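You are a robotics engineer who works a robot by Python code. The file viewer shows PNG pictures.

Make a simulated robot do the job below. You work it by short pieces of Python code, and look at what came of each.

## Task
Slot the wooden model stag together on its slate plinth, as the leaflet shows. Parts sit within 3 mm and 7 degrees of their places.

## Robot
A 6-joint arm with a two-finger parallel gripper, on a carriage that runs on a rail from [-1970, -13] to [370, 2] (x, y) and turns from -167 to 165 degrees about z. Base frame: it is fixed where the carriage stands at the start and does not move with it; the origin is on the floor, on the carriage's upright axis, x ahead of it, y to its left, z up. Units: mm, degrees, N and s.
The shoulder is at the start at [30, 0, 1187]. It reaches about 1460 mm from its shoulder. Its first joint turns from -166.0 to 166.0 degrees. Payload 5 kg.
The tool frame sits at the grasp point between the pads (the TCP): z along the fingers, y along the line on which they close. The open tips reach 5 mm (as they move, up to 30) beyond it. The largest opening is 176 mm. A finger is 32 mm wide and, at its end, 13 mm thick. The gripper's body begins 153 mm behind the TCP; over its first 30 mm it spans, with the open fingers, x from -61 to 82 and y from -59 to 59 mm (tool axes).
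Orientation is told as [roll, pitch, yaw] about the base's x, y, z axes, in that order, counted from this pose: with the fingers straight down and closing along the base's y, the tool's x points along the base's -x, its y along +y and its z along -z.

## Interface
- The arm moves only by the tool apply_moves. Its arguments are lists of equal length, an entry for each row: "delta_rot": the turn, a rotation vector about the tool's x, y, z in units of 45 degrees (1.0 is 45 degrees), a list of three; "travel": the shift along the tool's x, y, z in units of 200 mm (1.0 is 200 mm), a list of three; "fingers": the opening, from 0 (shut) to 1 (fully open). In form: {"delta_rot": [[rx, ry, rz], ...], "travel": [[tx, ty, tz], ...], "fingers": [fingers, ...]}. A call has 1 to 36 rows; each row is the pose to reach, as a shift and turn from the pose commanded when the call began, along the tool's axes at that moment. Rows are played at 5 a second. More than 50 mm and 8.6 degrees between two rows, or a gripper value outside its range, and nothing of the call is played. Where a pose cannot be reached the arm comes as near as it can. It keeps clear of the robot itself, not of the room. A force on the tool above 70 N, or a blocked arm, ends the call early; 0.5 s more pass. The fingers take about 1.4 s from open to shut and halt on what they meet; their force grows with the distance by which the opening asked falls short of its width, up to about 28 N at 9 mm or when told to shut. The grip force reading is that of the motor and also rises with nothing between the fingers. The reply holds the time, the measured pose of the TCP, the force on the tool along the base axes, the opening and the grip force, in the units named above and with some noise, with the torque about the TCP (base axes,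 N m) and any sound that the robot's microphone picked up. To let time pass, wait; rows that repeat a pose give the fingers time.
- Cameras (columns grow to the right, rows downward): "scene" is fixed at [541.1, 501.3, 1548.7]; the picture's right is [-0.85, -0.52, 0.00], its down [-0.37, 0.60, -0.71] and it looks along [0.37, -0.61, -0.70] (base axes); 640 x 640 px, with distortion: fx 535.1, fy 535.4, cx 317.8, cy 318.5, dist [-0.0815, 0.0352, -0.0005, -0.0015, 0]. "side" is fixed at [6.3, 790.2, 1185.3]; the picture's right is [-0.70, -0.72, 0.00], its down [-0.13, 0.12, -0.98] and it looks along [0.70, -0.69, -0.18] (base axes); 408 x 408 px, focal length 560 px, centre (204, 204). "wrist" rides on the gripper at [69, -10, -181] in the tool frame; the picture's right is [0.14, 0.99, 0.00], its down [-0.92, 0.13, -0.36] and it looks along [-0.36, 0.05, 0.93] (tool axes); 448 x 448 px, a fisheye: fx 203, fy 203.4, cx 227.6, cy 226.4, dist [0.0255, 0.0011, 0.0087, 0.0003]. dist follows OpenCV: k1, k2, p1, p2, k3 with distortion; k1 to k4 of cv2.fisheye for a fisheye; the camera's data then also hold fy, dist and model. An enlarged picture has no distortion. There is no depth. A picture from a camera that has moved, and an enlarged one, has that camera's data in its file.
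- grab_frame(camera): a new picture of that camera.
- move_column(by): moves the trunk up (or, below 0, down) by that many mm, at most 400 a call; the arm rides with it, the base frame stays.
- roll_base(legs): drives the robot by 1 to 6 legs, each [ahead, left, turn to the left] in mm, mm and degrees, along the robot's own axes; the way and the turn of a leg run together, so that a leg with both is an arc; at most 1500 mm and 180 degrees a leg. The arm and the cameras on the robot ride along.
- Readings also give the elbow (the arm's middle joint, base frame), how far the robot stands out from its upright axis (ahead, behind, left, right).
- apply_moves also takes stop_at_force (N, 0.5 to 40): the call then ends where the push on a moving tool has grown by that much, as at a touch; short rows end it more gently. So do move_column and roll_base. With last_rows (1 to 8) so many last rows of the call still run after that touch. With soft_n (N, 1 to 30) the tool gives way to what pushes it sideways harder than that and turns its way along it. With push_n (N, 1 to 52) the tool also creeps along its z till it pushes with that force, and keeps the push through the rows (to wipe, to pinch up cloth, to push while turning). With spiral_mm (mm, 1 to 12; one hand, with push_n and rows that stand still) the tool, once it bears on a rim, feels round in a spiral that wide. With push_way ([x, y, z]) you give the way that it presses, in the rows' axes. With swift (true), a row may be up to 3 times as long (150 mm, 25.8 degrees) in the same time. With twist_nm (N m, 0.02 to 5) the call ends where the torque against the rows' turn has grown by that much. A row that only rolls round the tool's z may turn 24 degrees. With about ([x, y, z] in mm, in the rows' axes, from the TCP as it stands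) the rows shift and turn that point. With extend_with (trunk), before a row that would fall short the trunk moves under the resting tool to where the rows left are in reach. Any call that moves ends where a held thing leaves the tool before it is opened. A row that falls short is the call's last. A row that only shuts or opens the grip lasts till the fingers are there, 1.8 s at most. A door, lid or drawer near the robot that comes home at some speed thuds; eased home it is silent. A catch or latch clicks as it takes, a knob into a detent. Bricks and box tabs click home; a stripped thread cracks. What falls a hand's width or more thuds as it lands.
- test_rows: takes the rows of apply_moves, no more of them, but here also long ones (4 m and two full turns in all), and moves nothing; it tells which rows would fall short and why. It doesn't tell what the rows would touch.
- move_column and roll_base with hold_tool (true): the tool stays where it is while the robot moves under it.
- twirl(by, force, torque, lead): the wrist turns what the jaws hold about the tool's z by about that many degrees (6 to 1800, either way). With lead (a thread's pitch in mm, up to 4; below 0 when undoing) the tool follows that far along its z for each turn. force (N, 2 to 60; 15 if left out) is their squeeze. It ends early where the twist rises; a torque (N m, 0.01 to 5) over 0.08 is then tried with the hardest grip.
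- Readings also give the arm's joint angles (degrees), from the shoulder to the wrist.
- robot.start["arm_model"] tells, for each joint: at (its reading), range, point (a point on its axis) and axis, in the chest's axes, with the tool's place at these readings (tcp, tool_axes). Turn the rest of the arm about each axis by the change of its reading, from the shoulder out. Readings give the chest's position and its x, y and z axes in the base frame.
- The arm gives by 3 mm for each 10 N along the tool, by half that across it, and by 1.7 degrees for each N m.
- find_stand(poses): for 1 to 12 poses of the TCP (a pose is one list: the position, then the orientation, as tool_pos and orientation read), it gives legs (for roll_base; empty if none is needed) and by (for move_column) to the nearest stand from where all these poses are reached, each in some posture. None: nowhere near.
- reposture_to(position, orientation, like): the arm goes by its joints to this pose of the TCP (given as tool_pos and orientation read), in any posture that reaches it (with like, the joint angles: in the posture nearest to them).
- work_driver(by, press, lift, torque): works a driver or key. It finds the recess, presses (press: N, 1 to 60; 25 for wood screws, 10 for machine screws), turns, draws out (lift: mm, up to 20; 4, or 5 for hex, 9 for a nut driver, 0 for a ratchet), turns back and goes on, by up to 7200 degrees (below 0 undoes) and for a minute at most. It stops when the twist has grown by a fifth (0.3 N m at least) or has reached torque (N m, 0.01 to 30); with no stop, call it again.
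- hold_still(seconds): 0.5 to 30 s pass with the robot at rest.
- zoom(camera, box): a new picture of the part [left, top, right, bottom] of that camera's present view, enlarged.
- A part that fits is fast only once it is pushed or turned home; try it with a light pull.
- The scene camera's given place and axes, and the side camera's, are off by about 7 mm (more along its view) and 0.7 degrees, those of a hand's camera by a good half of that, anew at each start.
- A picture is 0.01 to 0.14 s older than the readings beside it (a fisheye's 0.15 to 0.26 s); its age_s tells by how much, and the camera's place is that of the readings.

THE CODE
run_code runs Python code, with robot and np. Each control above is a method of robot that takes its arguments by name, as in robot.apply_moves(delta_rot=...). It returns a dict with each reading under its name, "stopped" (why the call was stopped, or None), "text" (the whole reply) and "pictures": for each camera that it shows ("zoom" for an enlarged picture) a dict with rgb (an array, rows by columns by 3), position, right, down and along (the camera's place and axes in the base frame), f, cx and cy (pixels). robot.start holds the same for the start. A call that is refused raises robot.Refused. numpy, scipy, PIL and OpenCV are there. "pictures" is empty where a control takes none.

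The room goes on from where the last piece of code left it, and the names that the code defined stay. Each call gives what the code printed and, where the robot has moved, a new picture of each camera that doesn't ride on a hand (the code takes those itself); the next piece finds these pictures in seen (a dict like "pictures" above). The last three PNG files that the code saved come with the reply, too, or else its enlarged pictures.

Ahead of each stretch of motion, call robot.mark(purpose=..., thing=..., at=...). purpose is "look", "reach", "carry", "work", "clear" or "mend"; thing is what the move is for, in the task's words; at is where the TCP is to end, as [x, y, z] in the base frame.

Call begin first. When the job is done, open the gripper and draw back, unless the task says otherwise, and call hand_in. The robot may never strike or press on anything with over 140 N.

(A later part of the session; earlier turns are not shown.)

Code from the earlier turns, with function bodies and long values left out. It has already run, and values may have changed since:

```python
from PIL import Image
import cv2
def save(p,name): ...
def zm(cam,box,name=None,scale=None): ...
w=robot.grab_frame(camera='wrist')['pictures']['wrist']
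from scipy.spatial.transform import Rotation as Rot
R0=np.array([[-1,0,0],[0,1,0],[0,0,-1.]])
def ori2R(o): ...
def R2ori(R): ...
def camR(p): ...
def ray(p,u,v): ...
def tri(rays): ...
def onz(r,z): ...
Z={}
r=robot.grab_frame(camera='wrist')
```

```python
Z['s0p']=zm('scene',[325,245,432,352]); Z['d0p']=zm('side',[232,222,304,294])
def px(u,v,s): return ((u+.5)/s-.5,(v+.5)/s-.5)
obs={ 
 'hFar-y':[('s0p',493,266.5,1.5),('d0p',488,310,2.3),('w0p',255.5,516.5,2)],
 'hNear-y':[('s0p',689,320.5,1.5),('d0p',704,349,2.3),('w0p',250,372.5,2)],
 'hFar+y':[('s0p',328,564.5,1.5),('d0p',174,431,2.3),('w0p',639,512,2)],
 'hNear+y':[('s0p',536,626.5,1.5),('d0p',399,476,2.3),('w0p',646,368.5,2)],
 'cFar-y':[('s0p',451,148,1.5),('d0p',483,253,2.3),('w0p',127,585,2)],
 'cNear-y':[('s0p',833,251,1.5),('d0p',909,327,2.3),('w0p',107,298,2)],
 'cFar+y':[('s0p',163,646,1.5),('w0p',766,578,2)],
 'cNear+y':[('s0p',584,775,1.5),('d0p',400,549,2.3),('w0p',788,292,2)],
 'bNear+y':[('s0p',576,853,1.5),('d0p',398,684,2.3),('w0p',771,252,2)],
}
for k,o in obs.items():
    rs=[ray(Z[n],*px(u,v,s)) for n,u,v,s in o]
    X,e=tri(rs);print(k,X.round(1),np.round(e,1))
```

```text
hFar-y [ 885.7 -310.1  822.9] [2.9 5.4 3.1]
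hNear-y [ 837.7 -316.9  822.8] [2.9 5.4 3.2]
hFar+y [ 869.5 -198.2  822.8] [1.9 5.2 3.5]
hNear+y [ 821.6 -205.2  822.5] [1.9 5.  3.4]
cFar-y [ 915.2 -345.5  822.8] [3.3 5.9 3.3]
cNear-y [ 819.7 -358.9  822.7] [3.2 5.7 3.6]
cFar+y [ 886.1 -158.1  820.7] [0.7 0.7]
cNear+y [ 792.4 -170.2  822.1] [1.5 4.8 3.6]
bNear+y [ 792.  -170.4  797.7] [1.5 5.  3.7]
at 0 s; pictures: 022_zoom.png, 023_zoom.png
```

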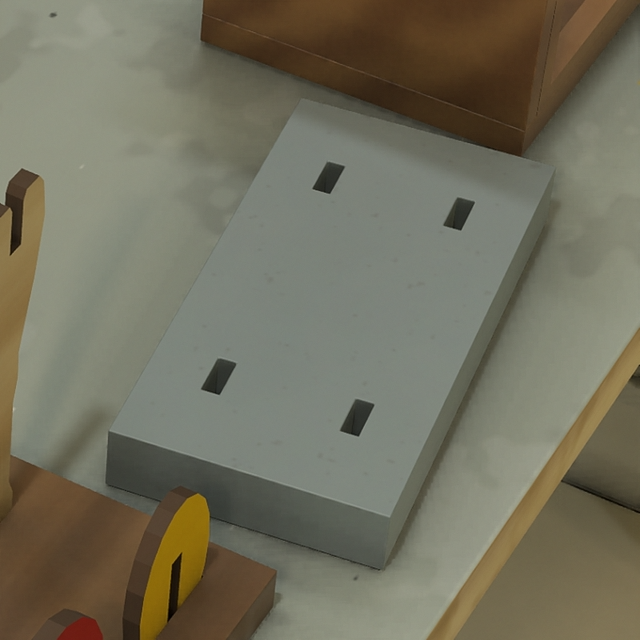

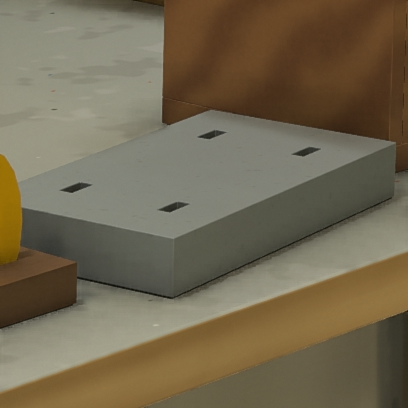

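```python
from PIL import ImageDraw, ImageFont
import time
SZ={'scene':640,'side':408,'wrist':448}
F0={'scene':535.1,'side':560.5,'wrist':203.}
def hires(cam,box,mag=6):
    n=SZ[cam]; t=int(np.ceil(n/mag)); step=t*(0.85 if cam!='wrist' else 0.75)
    l,tp,r,b=box
    def st(a,b):
        if b-a<=t: return [int(np.clip(round((a+b-t)/2),0,n-t))]
        k=int(np.ceil((b-a-t)/step))+1
        return [int(np.clip(round(x),0,n-t)) for x in np.linspace(a,b-t,k)]
    tiles=[zm(cam,[x,y,x+t,y+t]) for y in st(tp,b) for x in st(l,r)]
    if len(tiles)==1:
        o=dict(tiles[0]);o['cam']=cam;return o
    f=F0[cam]*mag
    x0=min((0-z['cx'])/z['f'] for z in tiles);x1=max((n-1-z['cx'])/z['f'] for z in tiles)
    y0=min((0-z['cy'])/z['f'] for z in tiles);y1=max((n-1-z['cy'])/z['f'] for z in tiles)
    cx=-np.floor(x0*f);cy=-np.floor(y0*f);W=int(x1*f+cx)+1;H=int(y1*f+cy)+1
    acc=np.zeros((H,W,3),np.float32);wt=np.zeros((H,W),np.float32)
    g=np.minimum(np.arange(n)+1,n-np.arange(n)).astype(np.float32);g=np.minimum(g,40);w0=np.outer(g,g)
    for z in tiles:
        s=f/z['f'];M=np.array([[s,0,cx-s*z['cx']],[0,s,cy-s*z['cy']]])
        w=cv2.warpAffine(w0,M,(W,H))
        acc+=cv2.warpAffine(z['rgb'].astype(np.float32),M,(W,H),flags=cv2.INTER_CUBIC,borderMode=cv2.BORDER_REPLICATE)*w[...,None];wt+=w
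    o={k:v for k,v in tiles[0].items()};o.update(rgb=np.clip(acc/np.maximum(wt,1e-6)[...,None],0,255).astype(np.uint8),f=f,cx=cx,cy=cy,cam=cam)
    return o
try: FONT=ImageFont.load_default(size=14)
except Exception: FONT=ImageFont.load_default()
def crop(p,box,s=1,grid=50,pts=None,lines=None,gain=1.0):
    l,t,r,b=[int(x) for x in box]
    M=np.array([[s,0,-l*s],[0,s,-t*s]],float)
    a=cv2.warpAffine(p['rgb'],M,(int((r-l)*s),int((b-t)*s)),flags=cv2.INTER_CUBIC if s>=1 else cv2.INTER_AREA)
    if gain!=1: a=np.clip(255*(a/255.)**(1/gain),0,255).astype(np.uint8)
    im=Image.fromarray(a);d=ImageDraw.Draw(im)
    if grid:
        for x in range(-(-l//grid)*grid,r,grid):
            d.line([((x-l)*s,0),((x-l)*s,8)],fill=(0,255,255));d.text(((x-l)*s+2,8),str(x),fill=(0,255,255),font=FONT)
        for y in range(-(-t//grid)*grid,b,grid):
            d.line([(0,(y-t)*s),(8,(y-t)*s)],fill=(0,255,255));d.text((10,(y-t)*s-7),str(y),fill=(0,255,255),font=FONT)
    if pts is not None:
        for q in pts:
            x,y=(q[0]-l)*s,(q[1]-t)*s; d.line([(x-4,y),(x+4,y)],fill=(0,255,0));d.line([(x,y-4),(x,y+4)],fill=(0,255,0))
    if lines is not None:
        for L in lines: d.line([((q[0]-l)*s,(q[1]-t)*s) for q in L],fill=(0,255,0))
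    return im
t0=time.time()
Z['S0']=hires('scene',[120,150,510,570]); Z['D0']=hires('side',[0,170,408,360])
Z['S0g']=hires('scene',[480,20,630,245]); Z['D0g']=hires('side',[315,10,405,160])
print(time.time()-t0,[ (k,Z[k]['rgb'].shape) for k in ['S0','D0','S0g','D0g']])
crop(Z['S0g'],[0,0,Z['S0g']['rgb'].shape[1],Z['S0g']['rgb'].shape[0]],1,100).save('a.png')
crop(Z['D0g'],[0,0,Z['D0g']['rgb'].shape[1],Z['D0g']['rgb'].shape[0]],1.5,100).save('b.png')
```

```text
49.67765808105469 [('S0', (2581, 2408, 3)), ('D0', (1141, 2449, 3)), ('S0g', (1431, 975, 3)), ('D0g', (900, 540, 3))]
at 0 s; pictures: a.png, b.png
```

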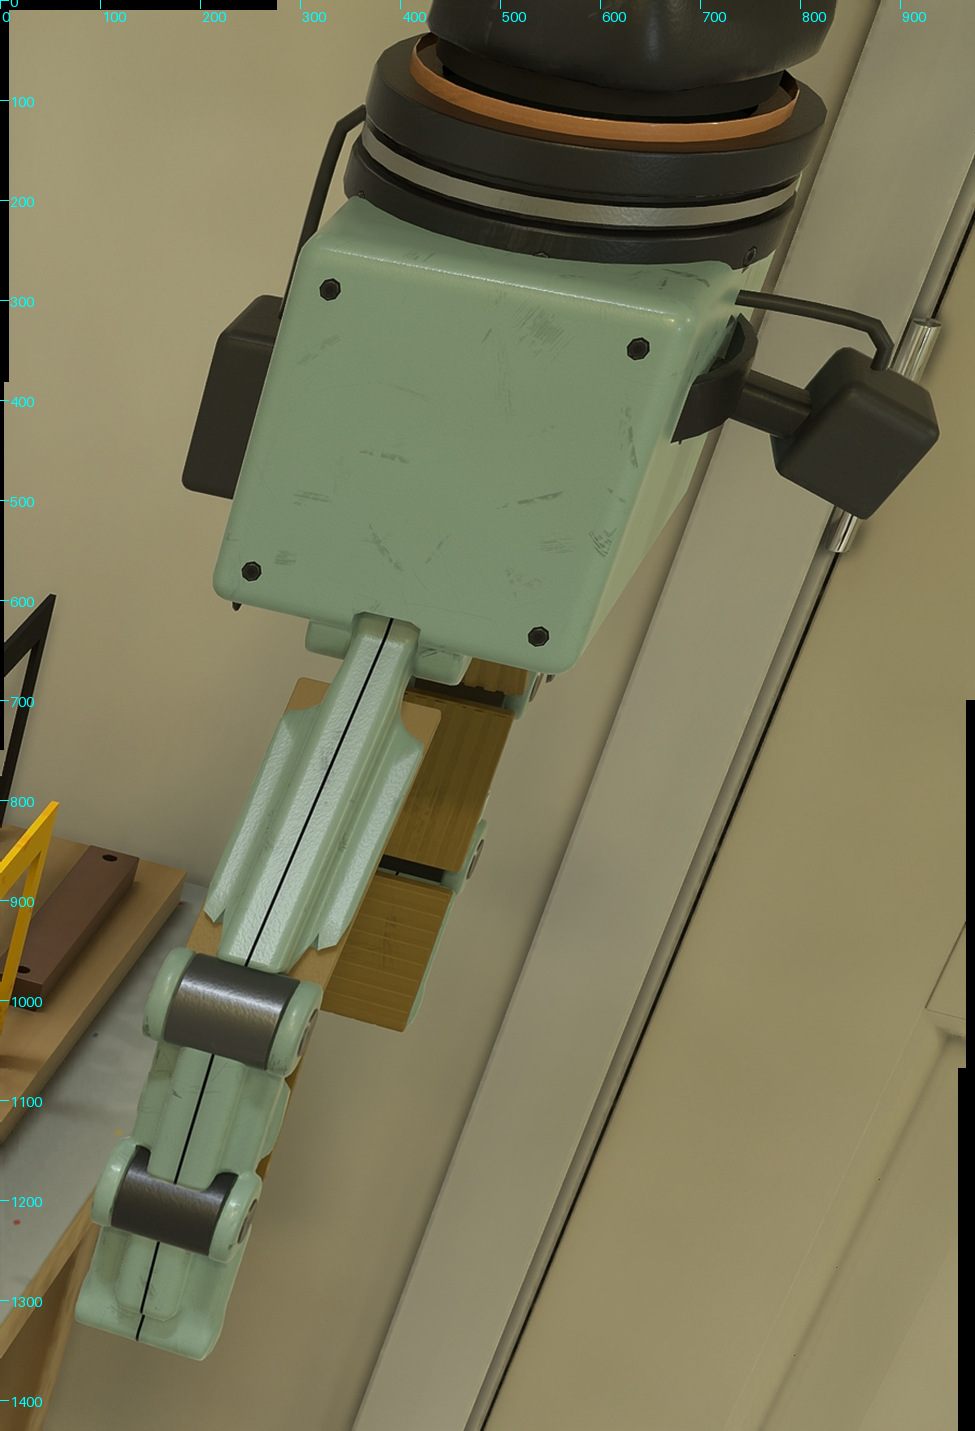

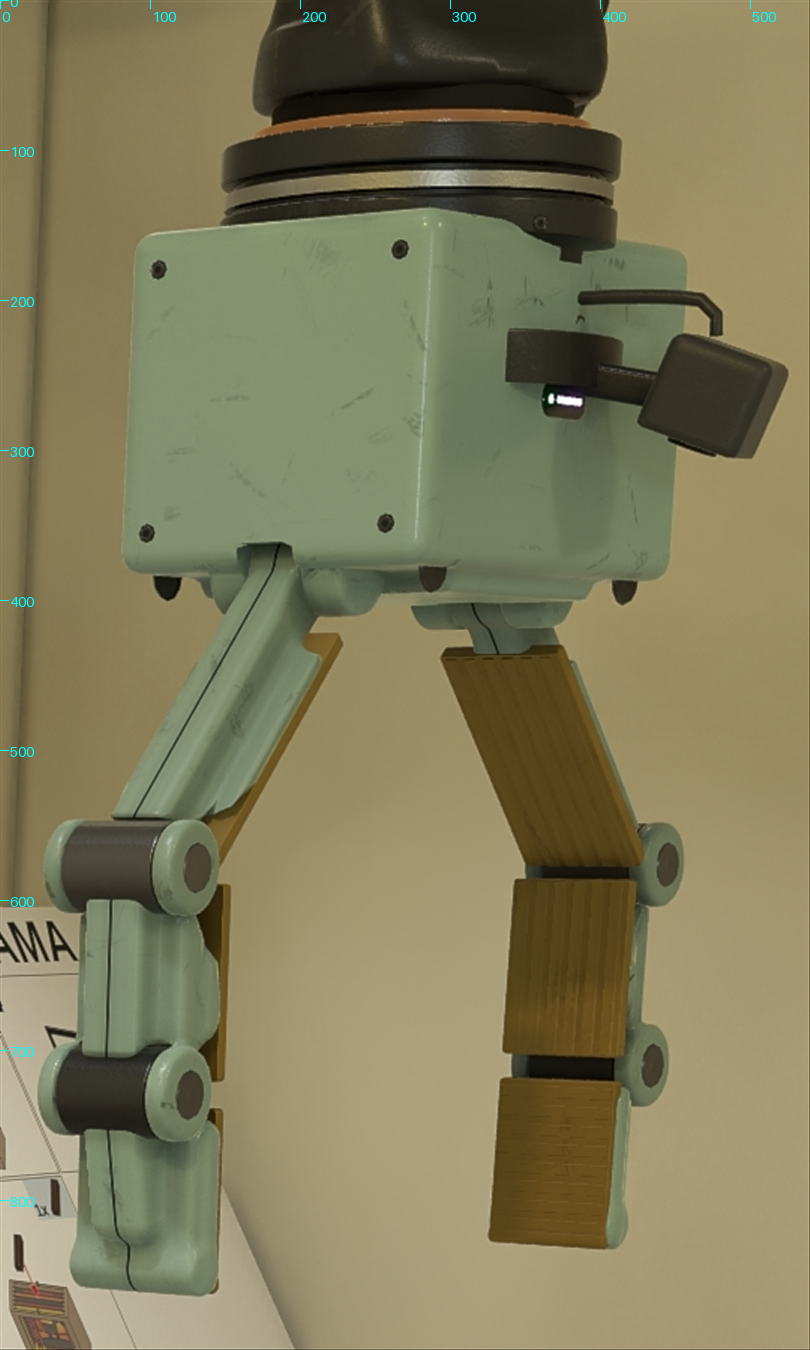

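```python
crop(Z['S0'],[150,1500,950,2450],1.5,50).save('a.png')
crop(Z['S0'],[500,800,1350,1600],1.5,50).save('b.png')
crop(Z['S0'],[800,1100,1650,2100],1.5,50).save('c.png')
```

```text
at 0 s; pictures: a.png, b.png, c.png
```

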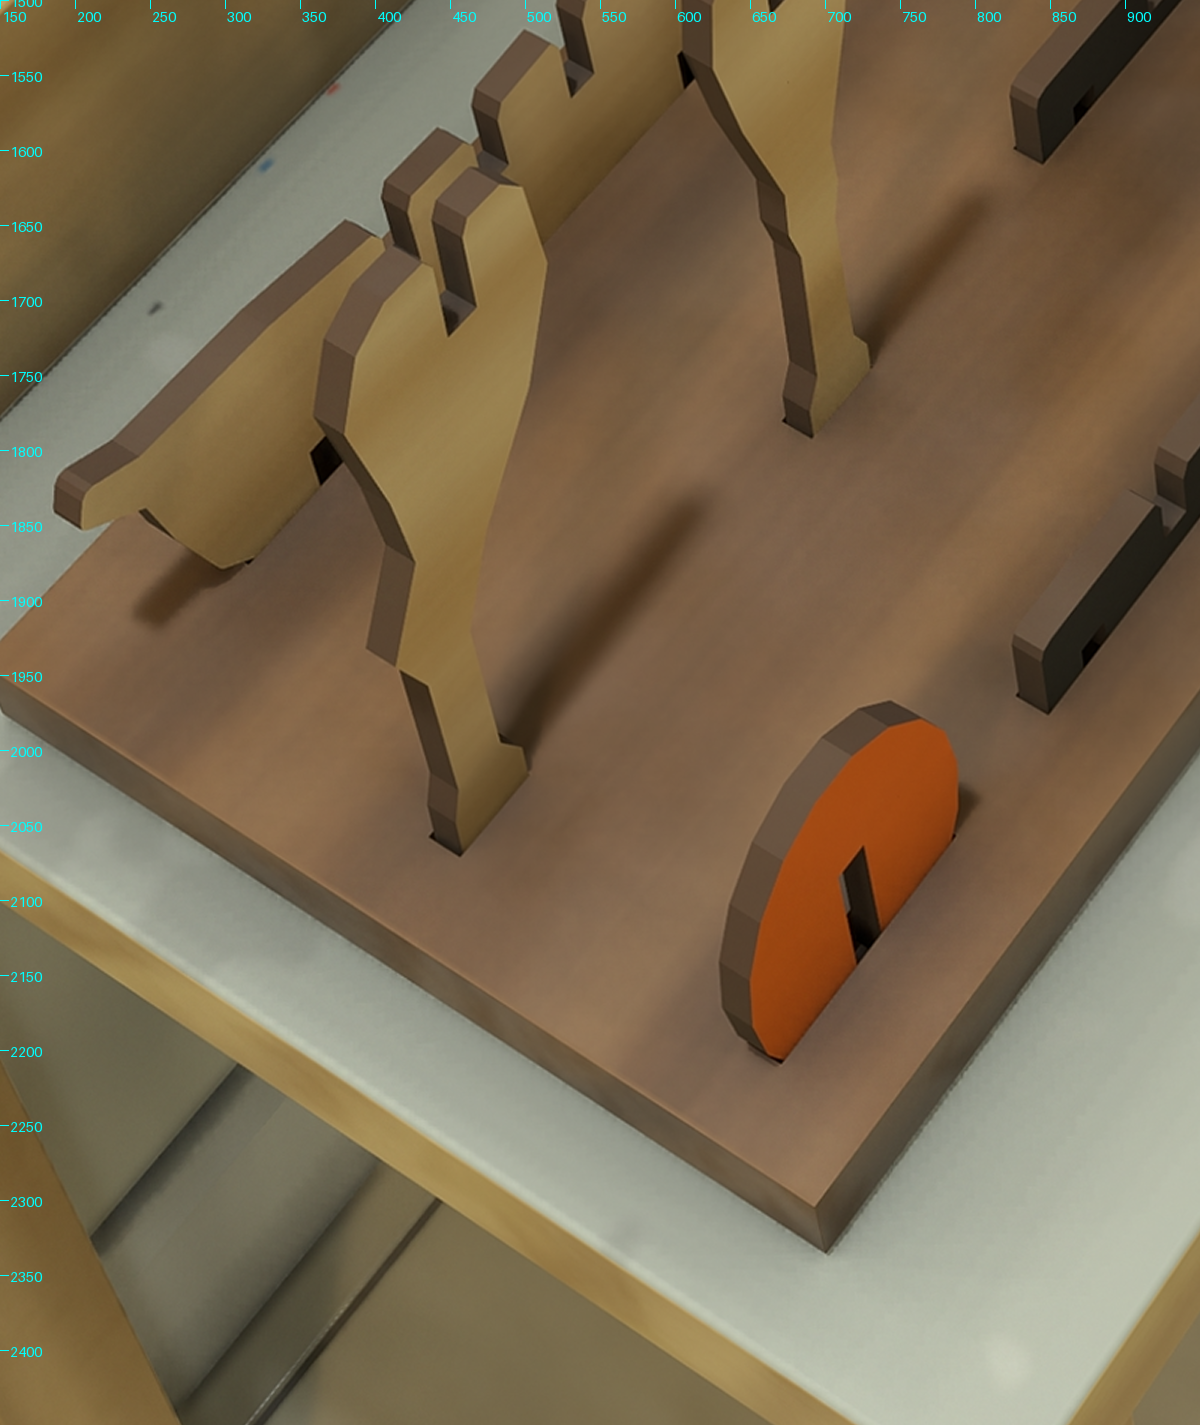

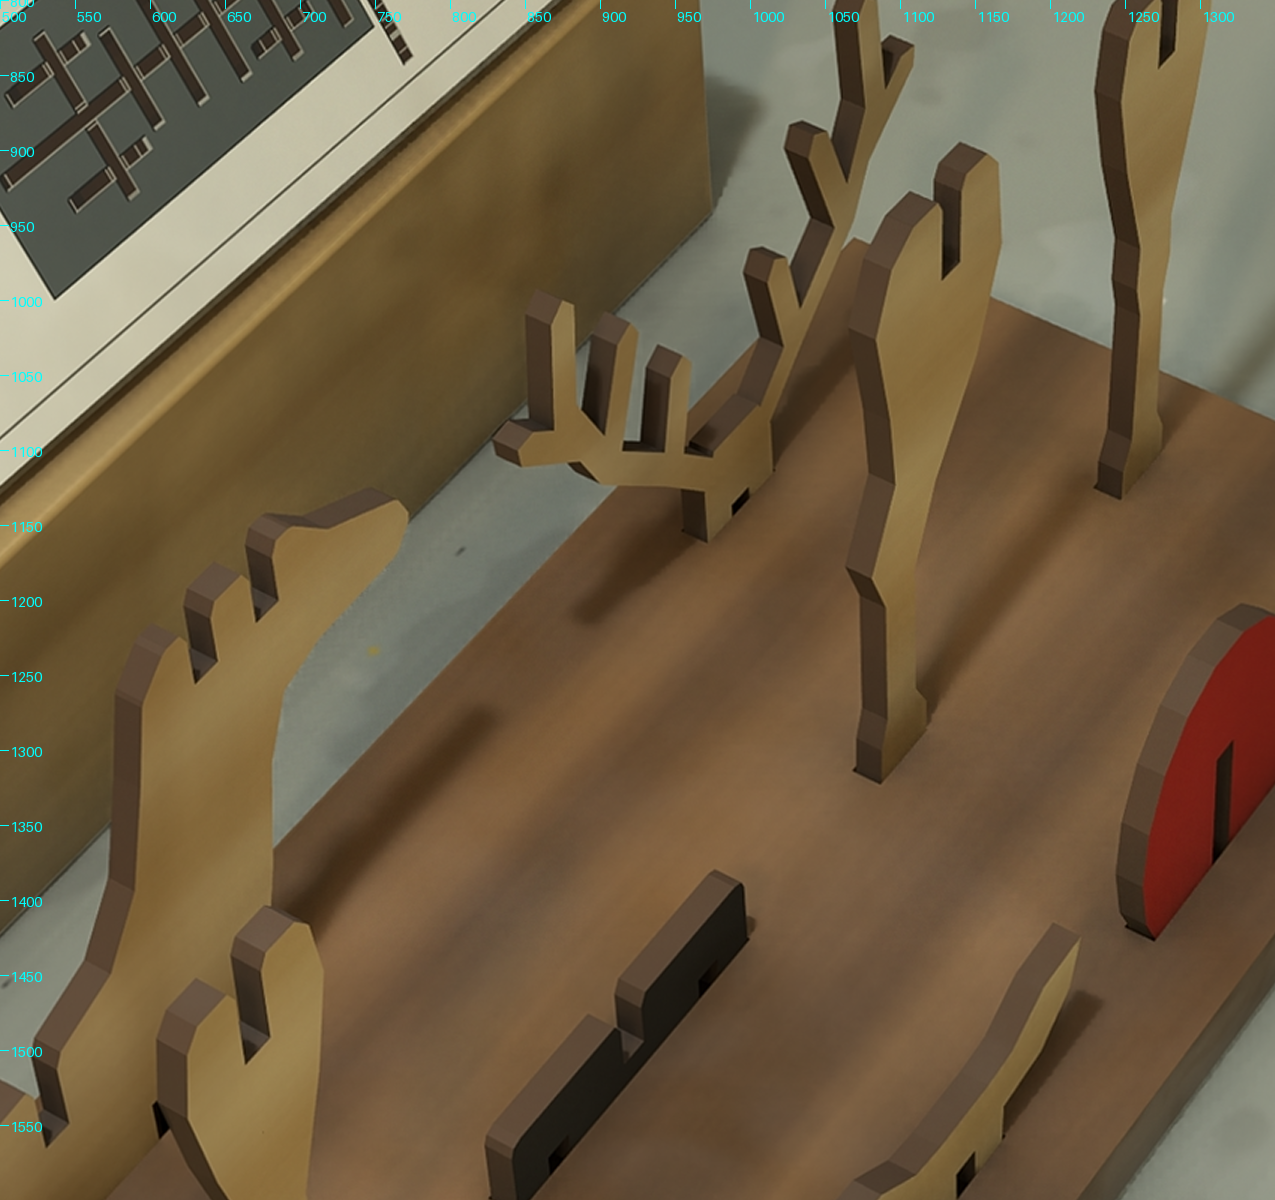

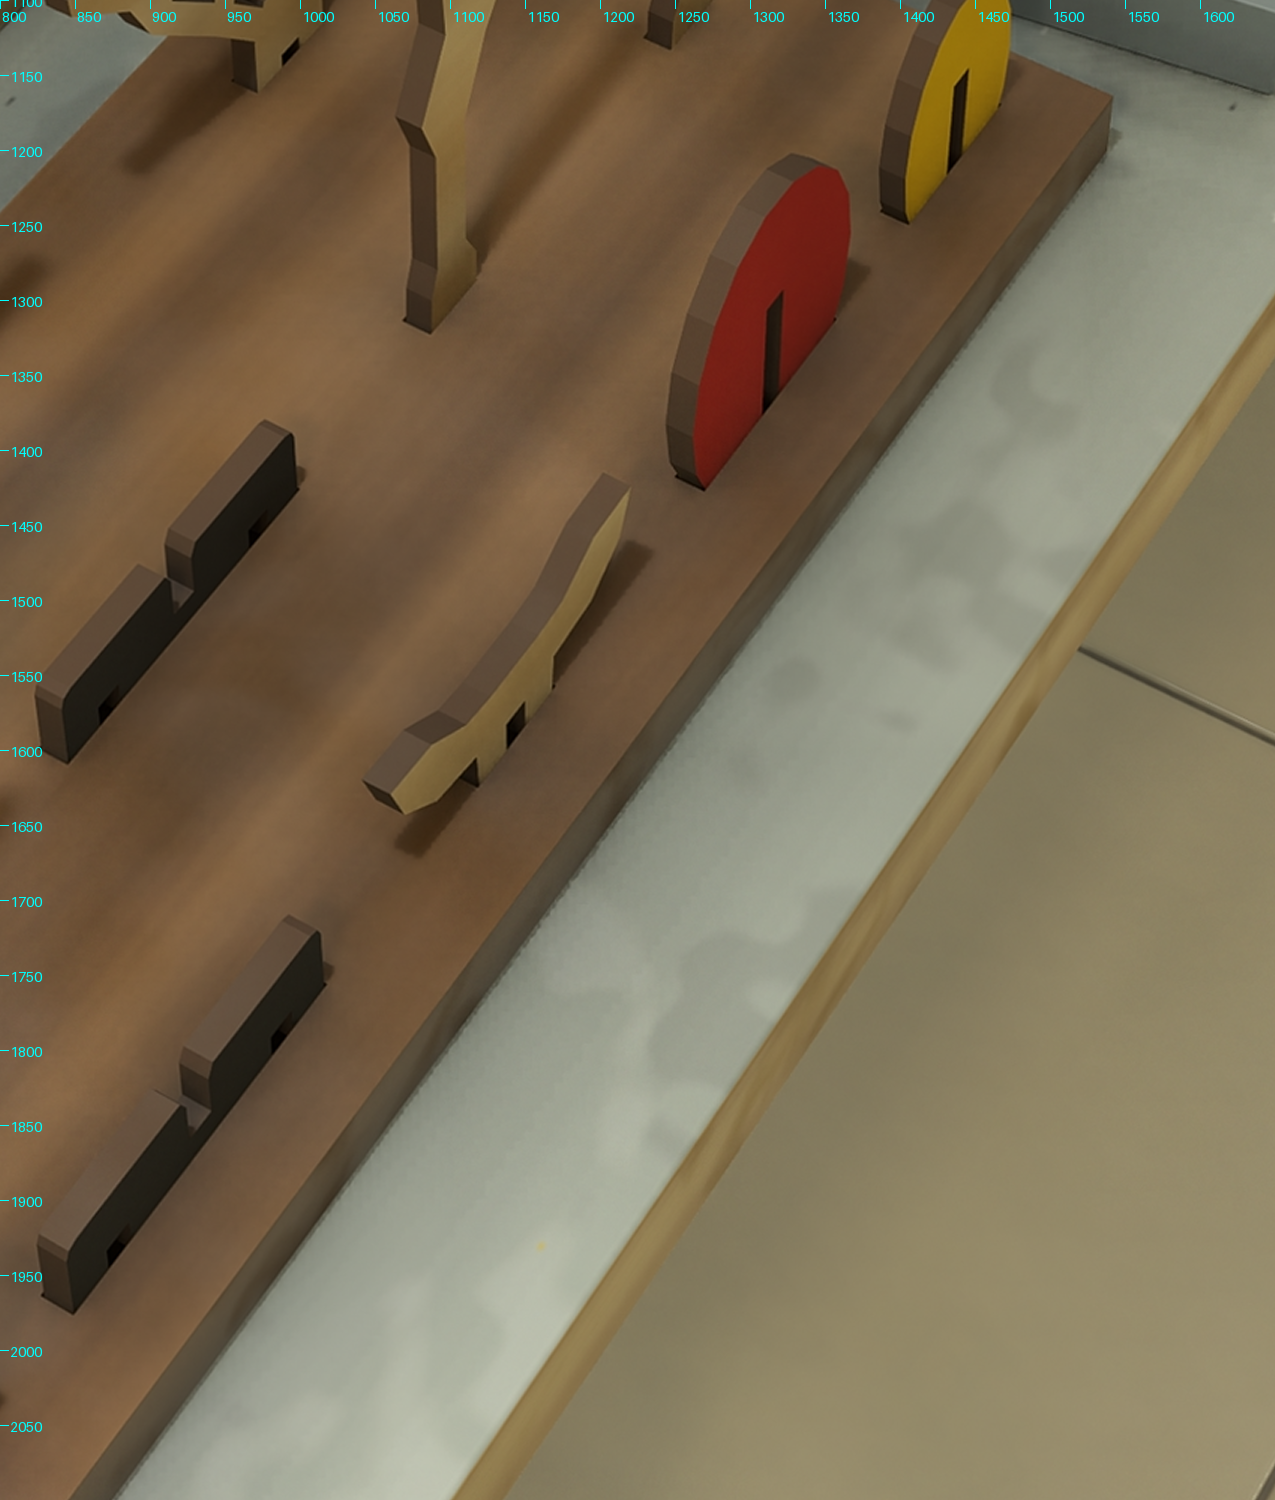

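```python
crop(Z['D0'],[180,280,900,980],2,50).save('a.png')
crop(Z['D0'],[780,170,1500,830],2,50).save('b.png')
crop(Z['D0'],[1380,50,2100,680],2,50).save('c.png')
```

```text
at 0 s; pictures: a.png, b.png, c.png
```

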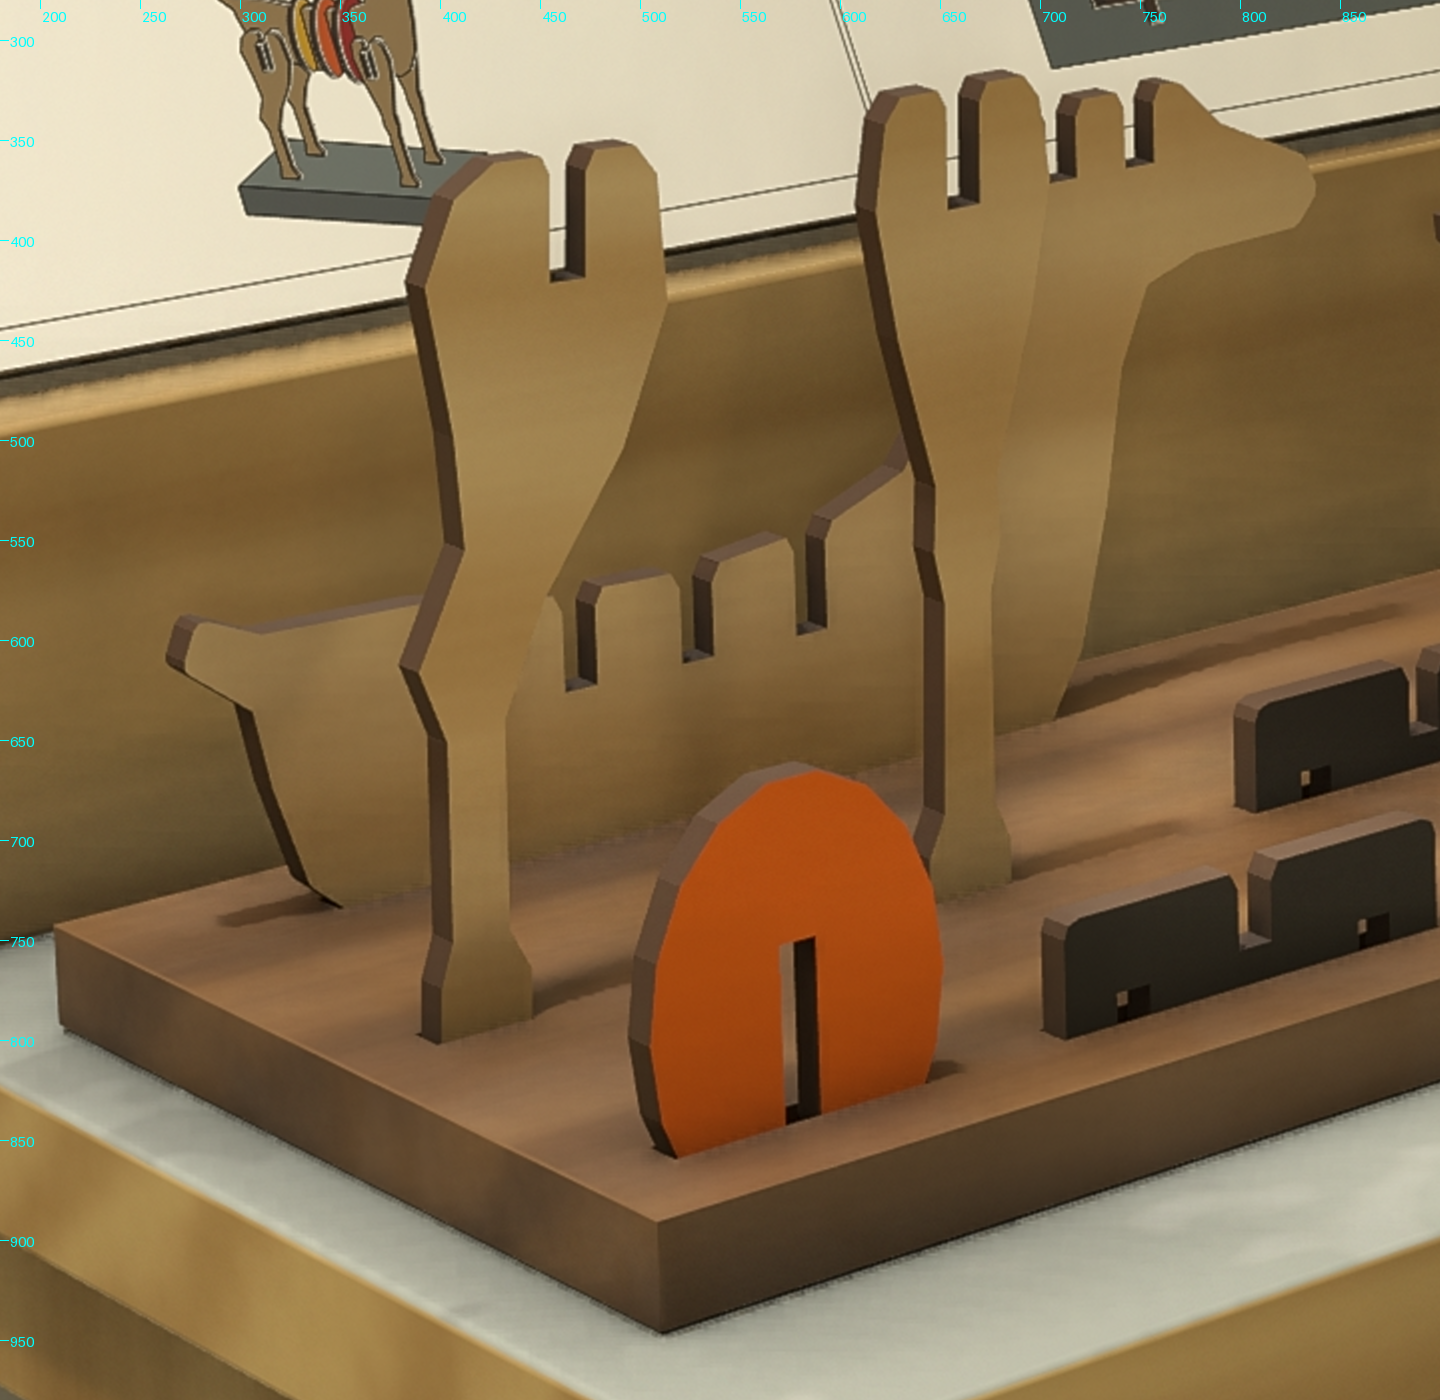

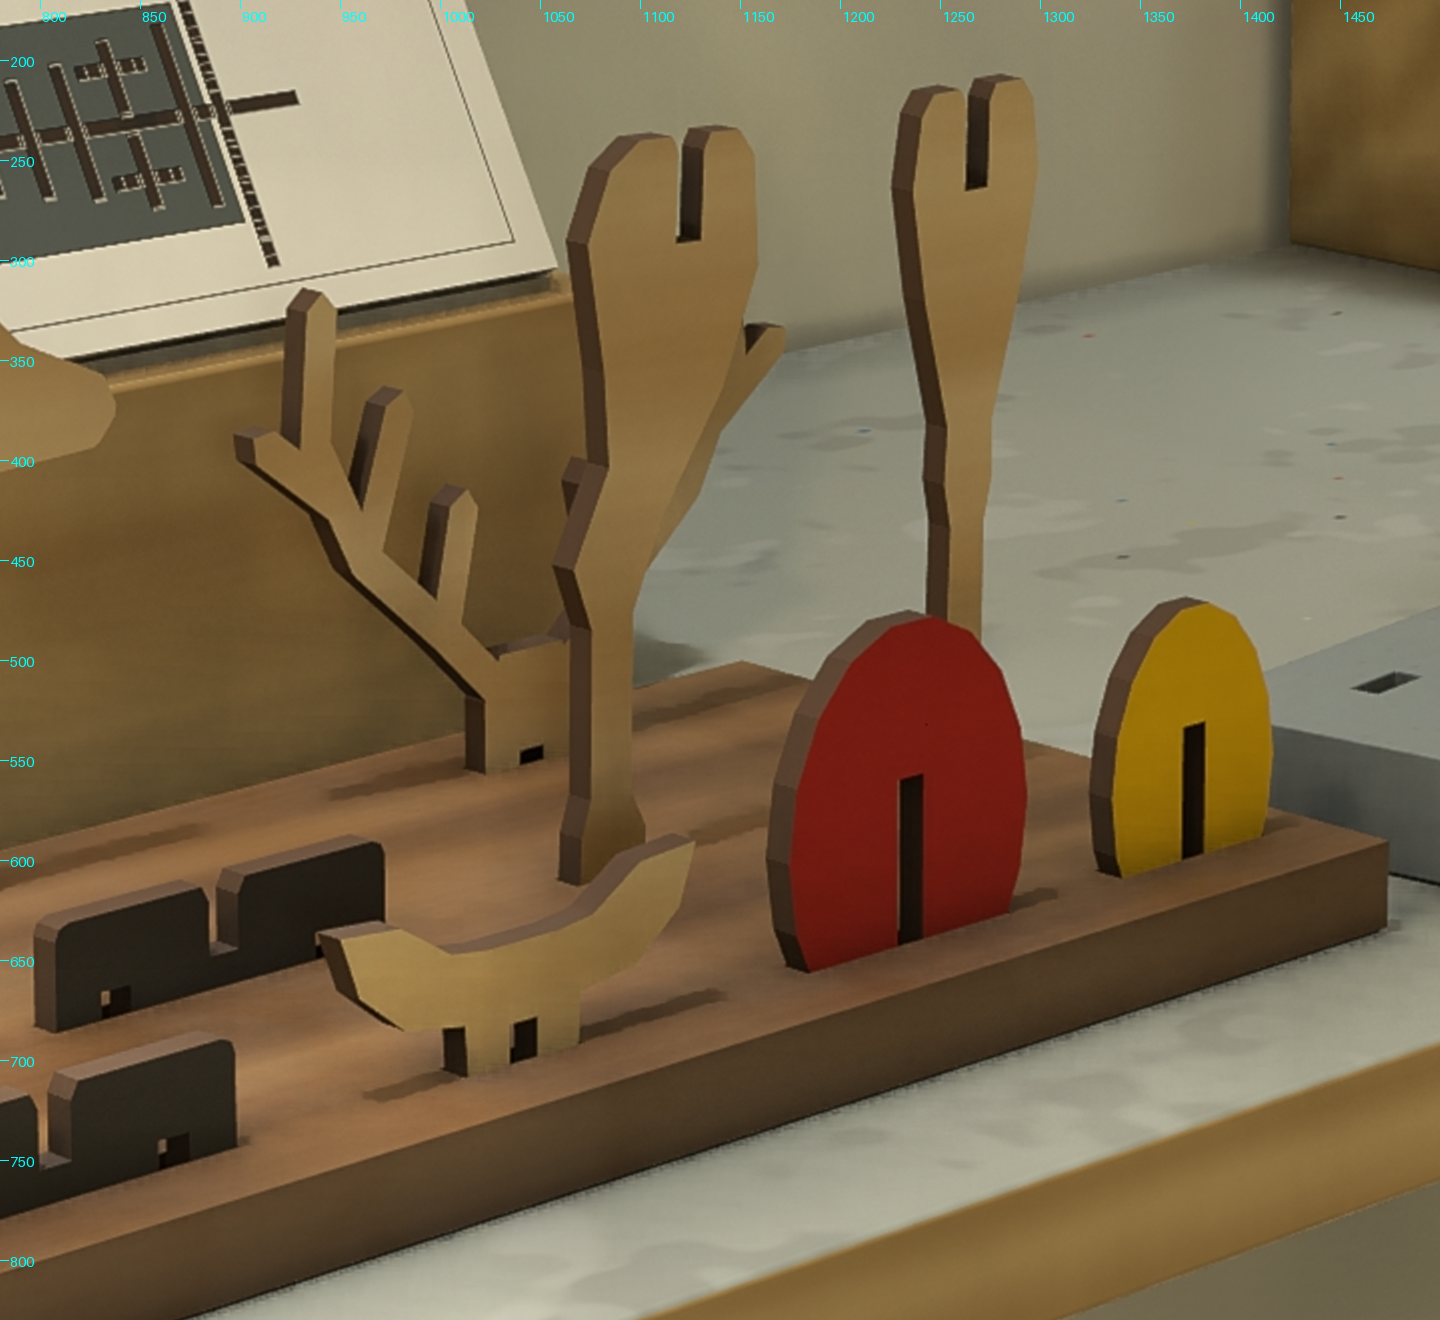

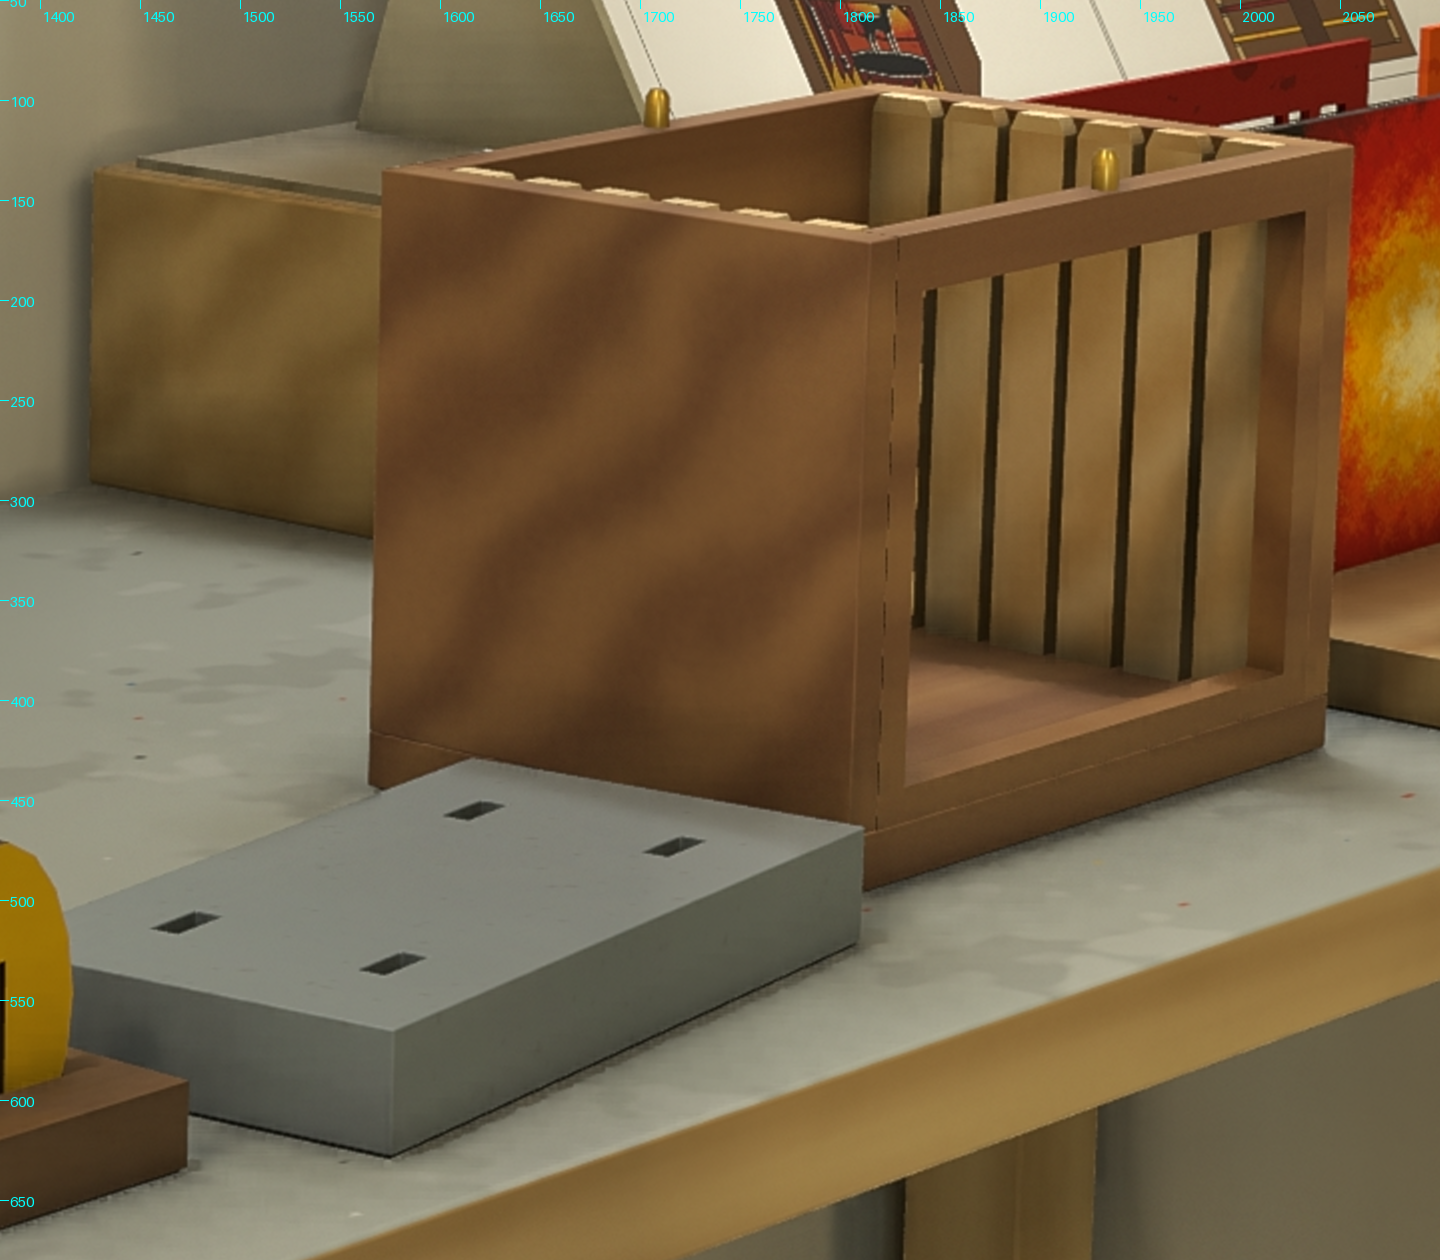

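```python
crop(Z['S0'],[1150,80,2150,1230],1.3,50).save('a.png')
Z['W0']=hires('wrist',[100,195,365,345],mag=4.5)
print(Z['W0']['rgb'].shape,Z['W0']['f'],Z['W0']['cx'],Z['W0']['cy'])
H,W=Z['W0']['rgb'].shape[:2]
crop(Z['W0'],[0,0,W//2+50,H],1.6,50).save('b.png')
crop(Z['W0'],[W//2-50,0,W,H],1.6,50).save('c.png')
```

```text
(911, 1570, 3) 913.5 746.0 187.0
at 0 s; pictures: a.png, b.png, c.png
```

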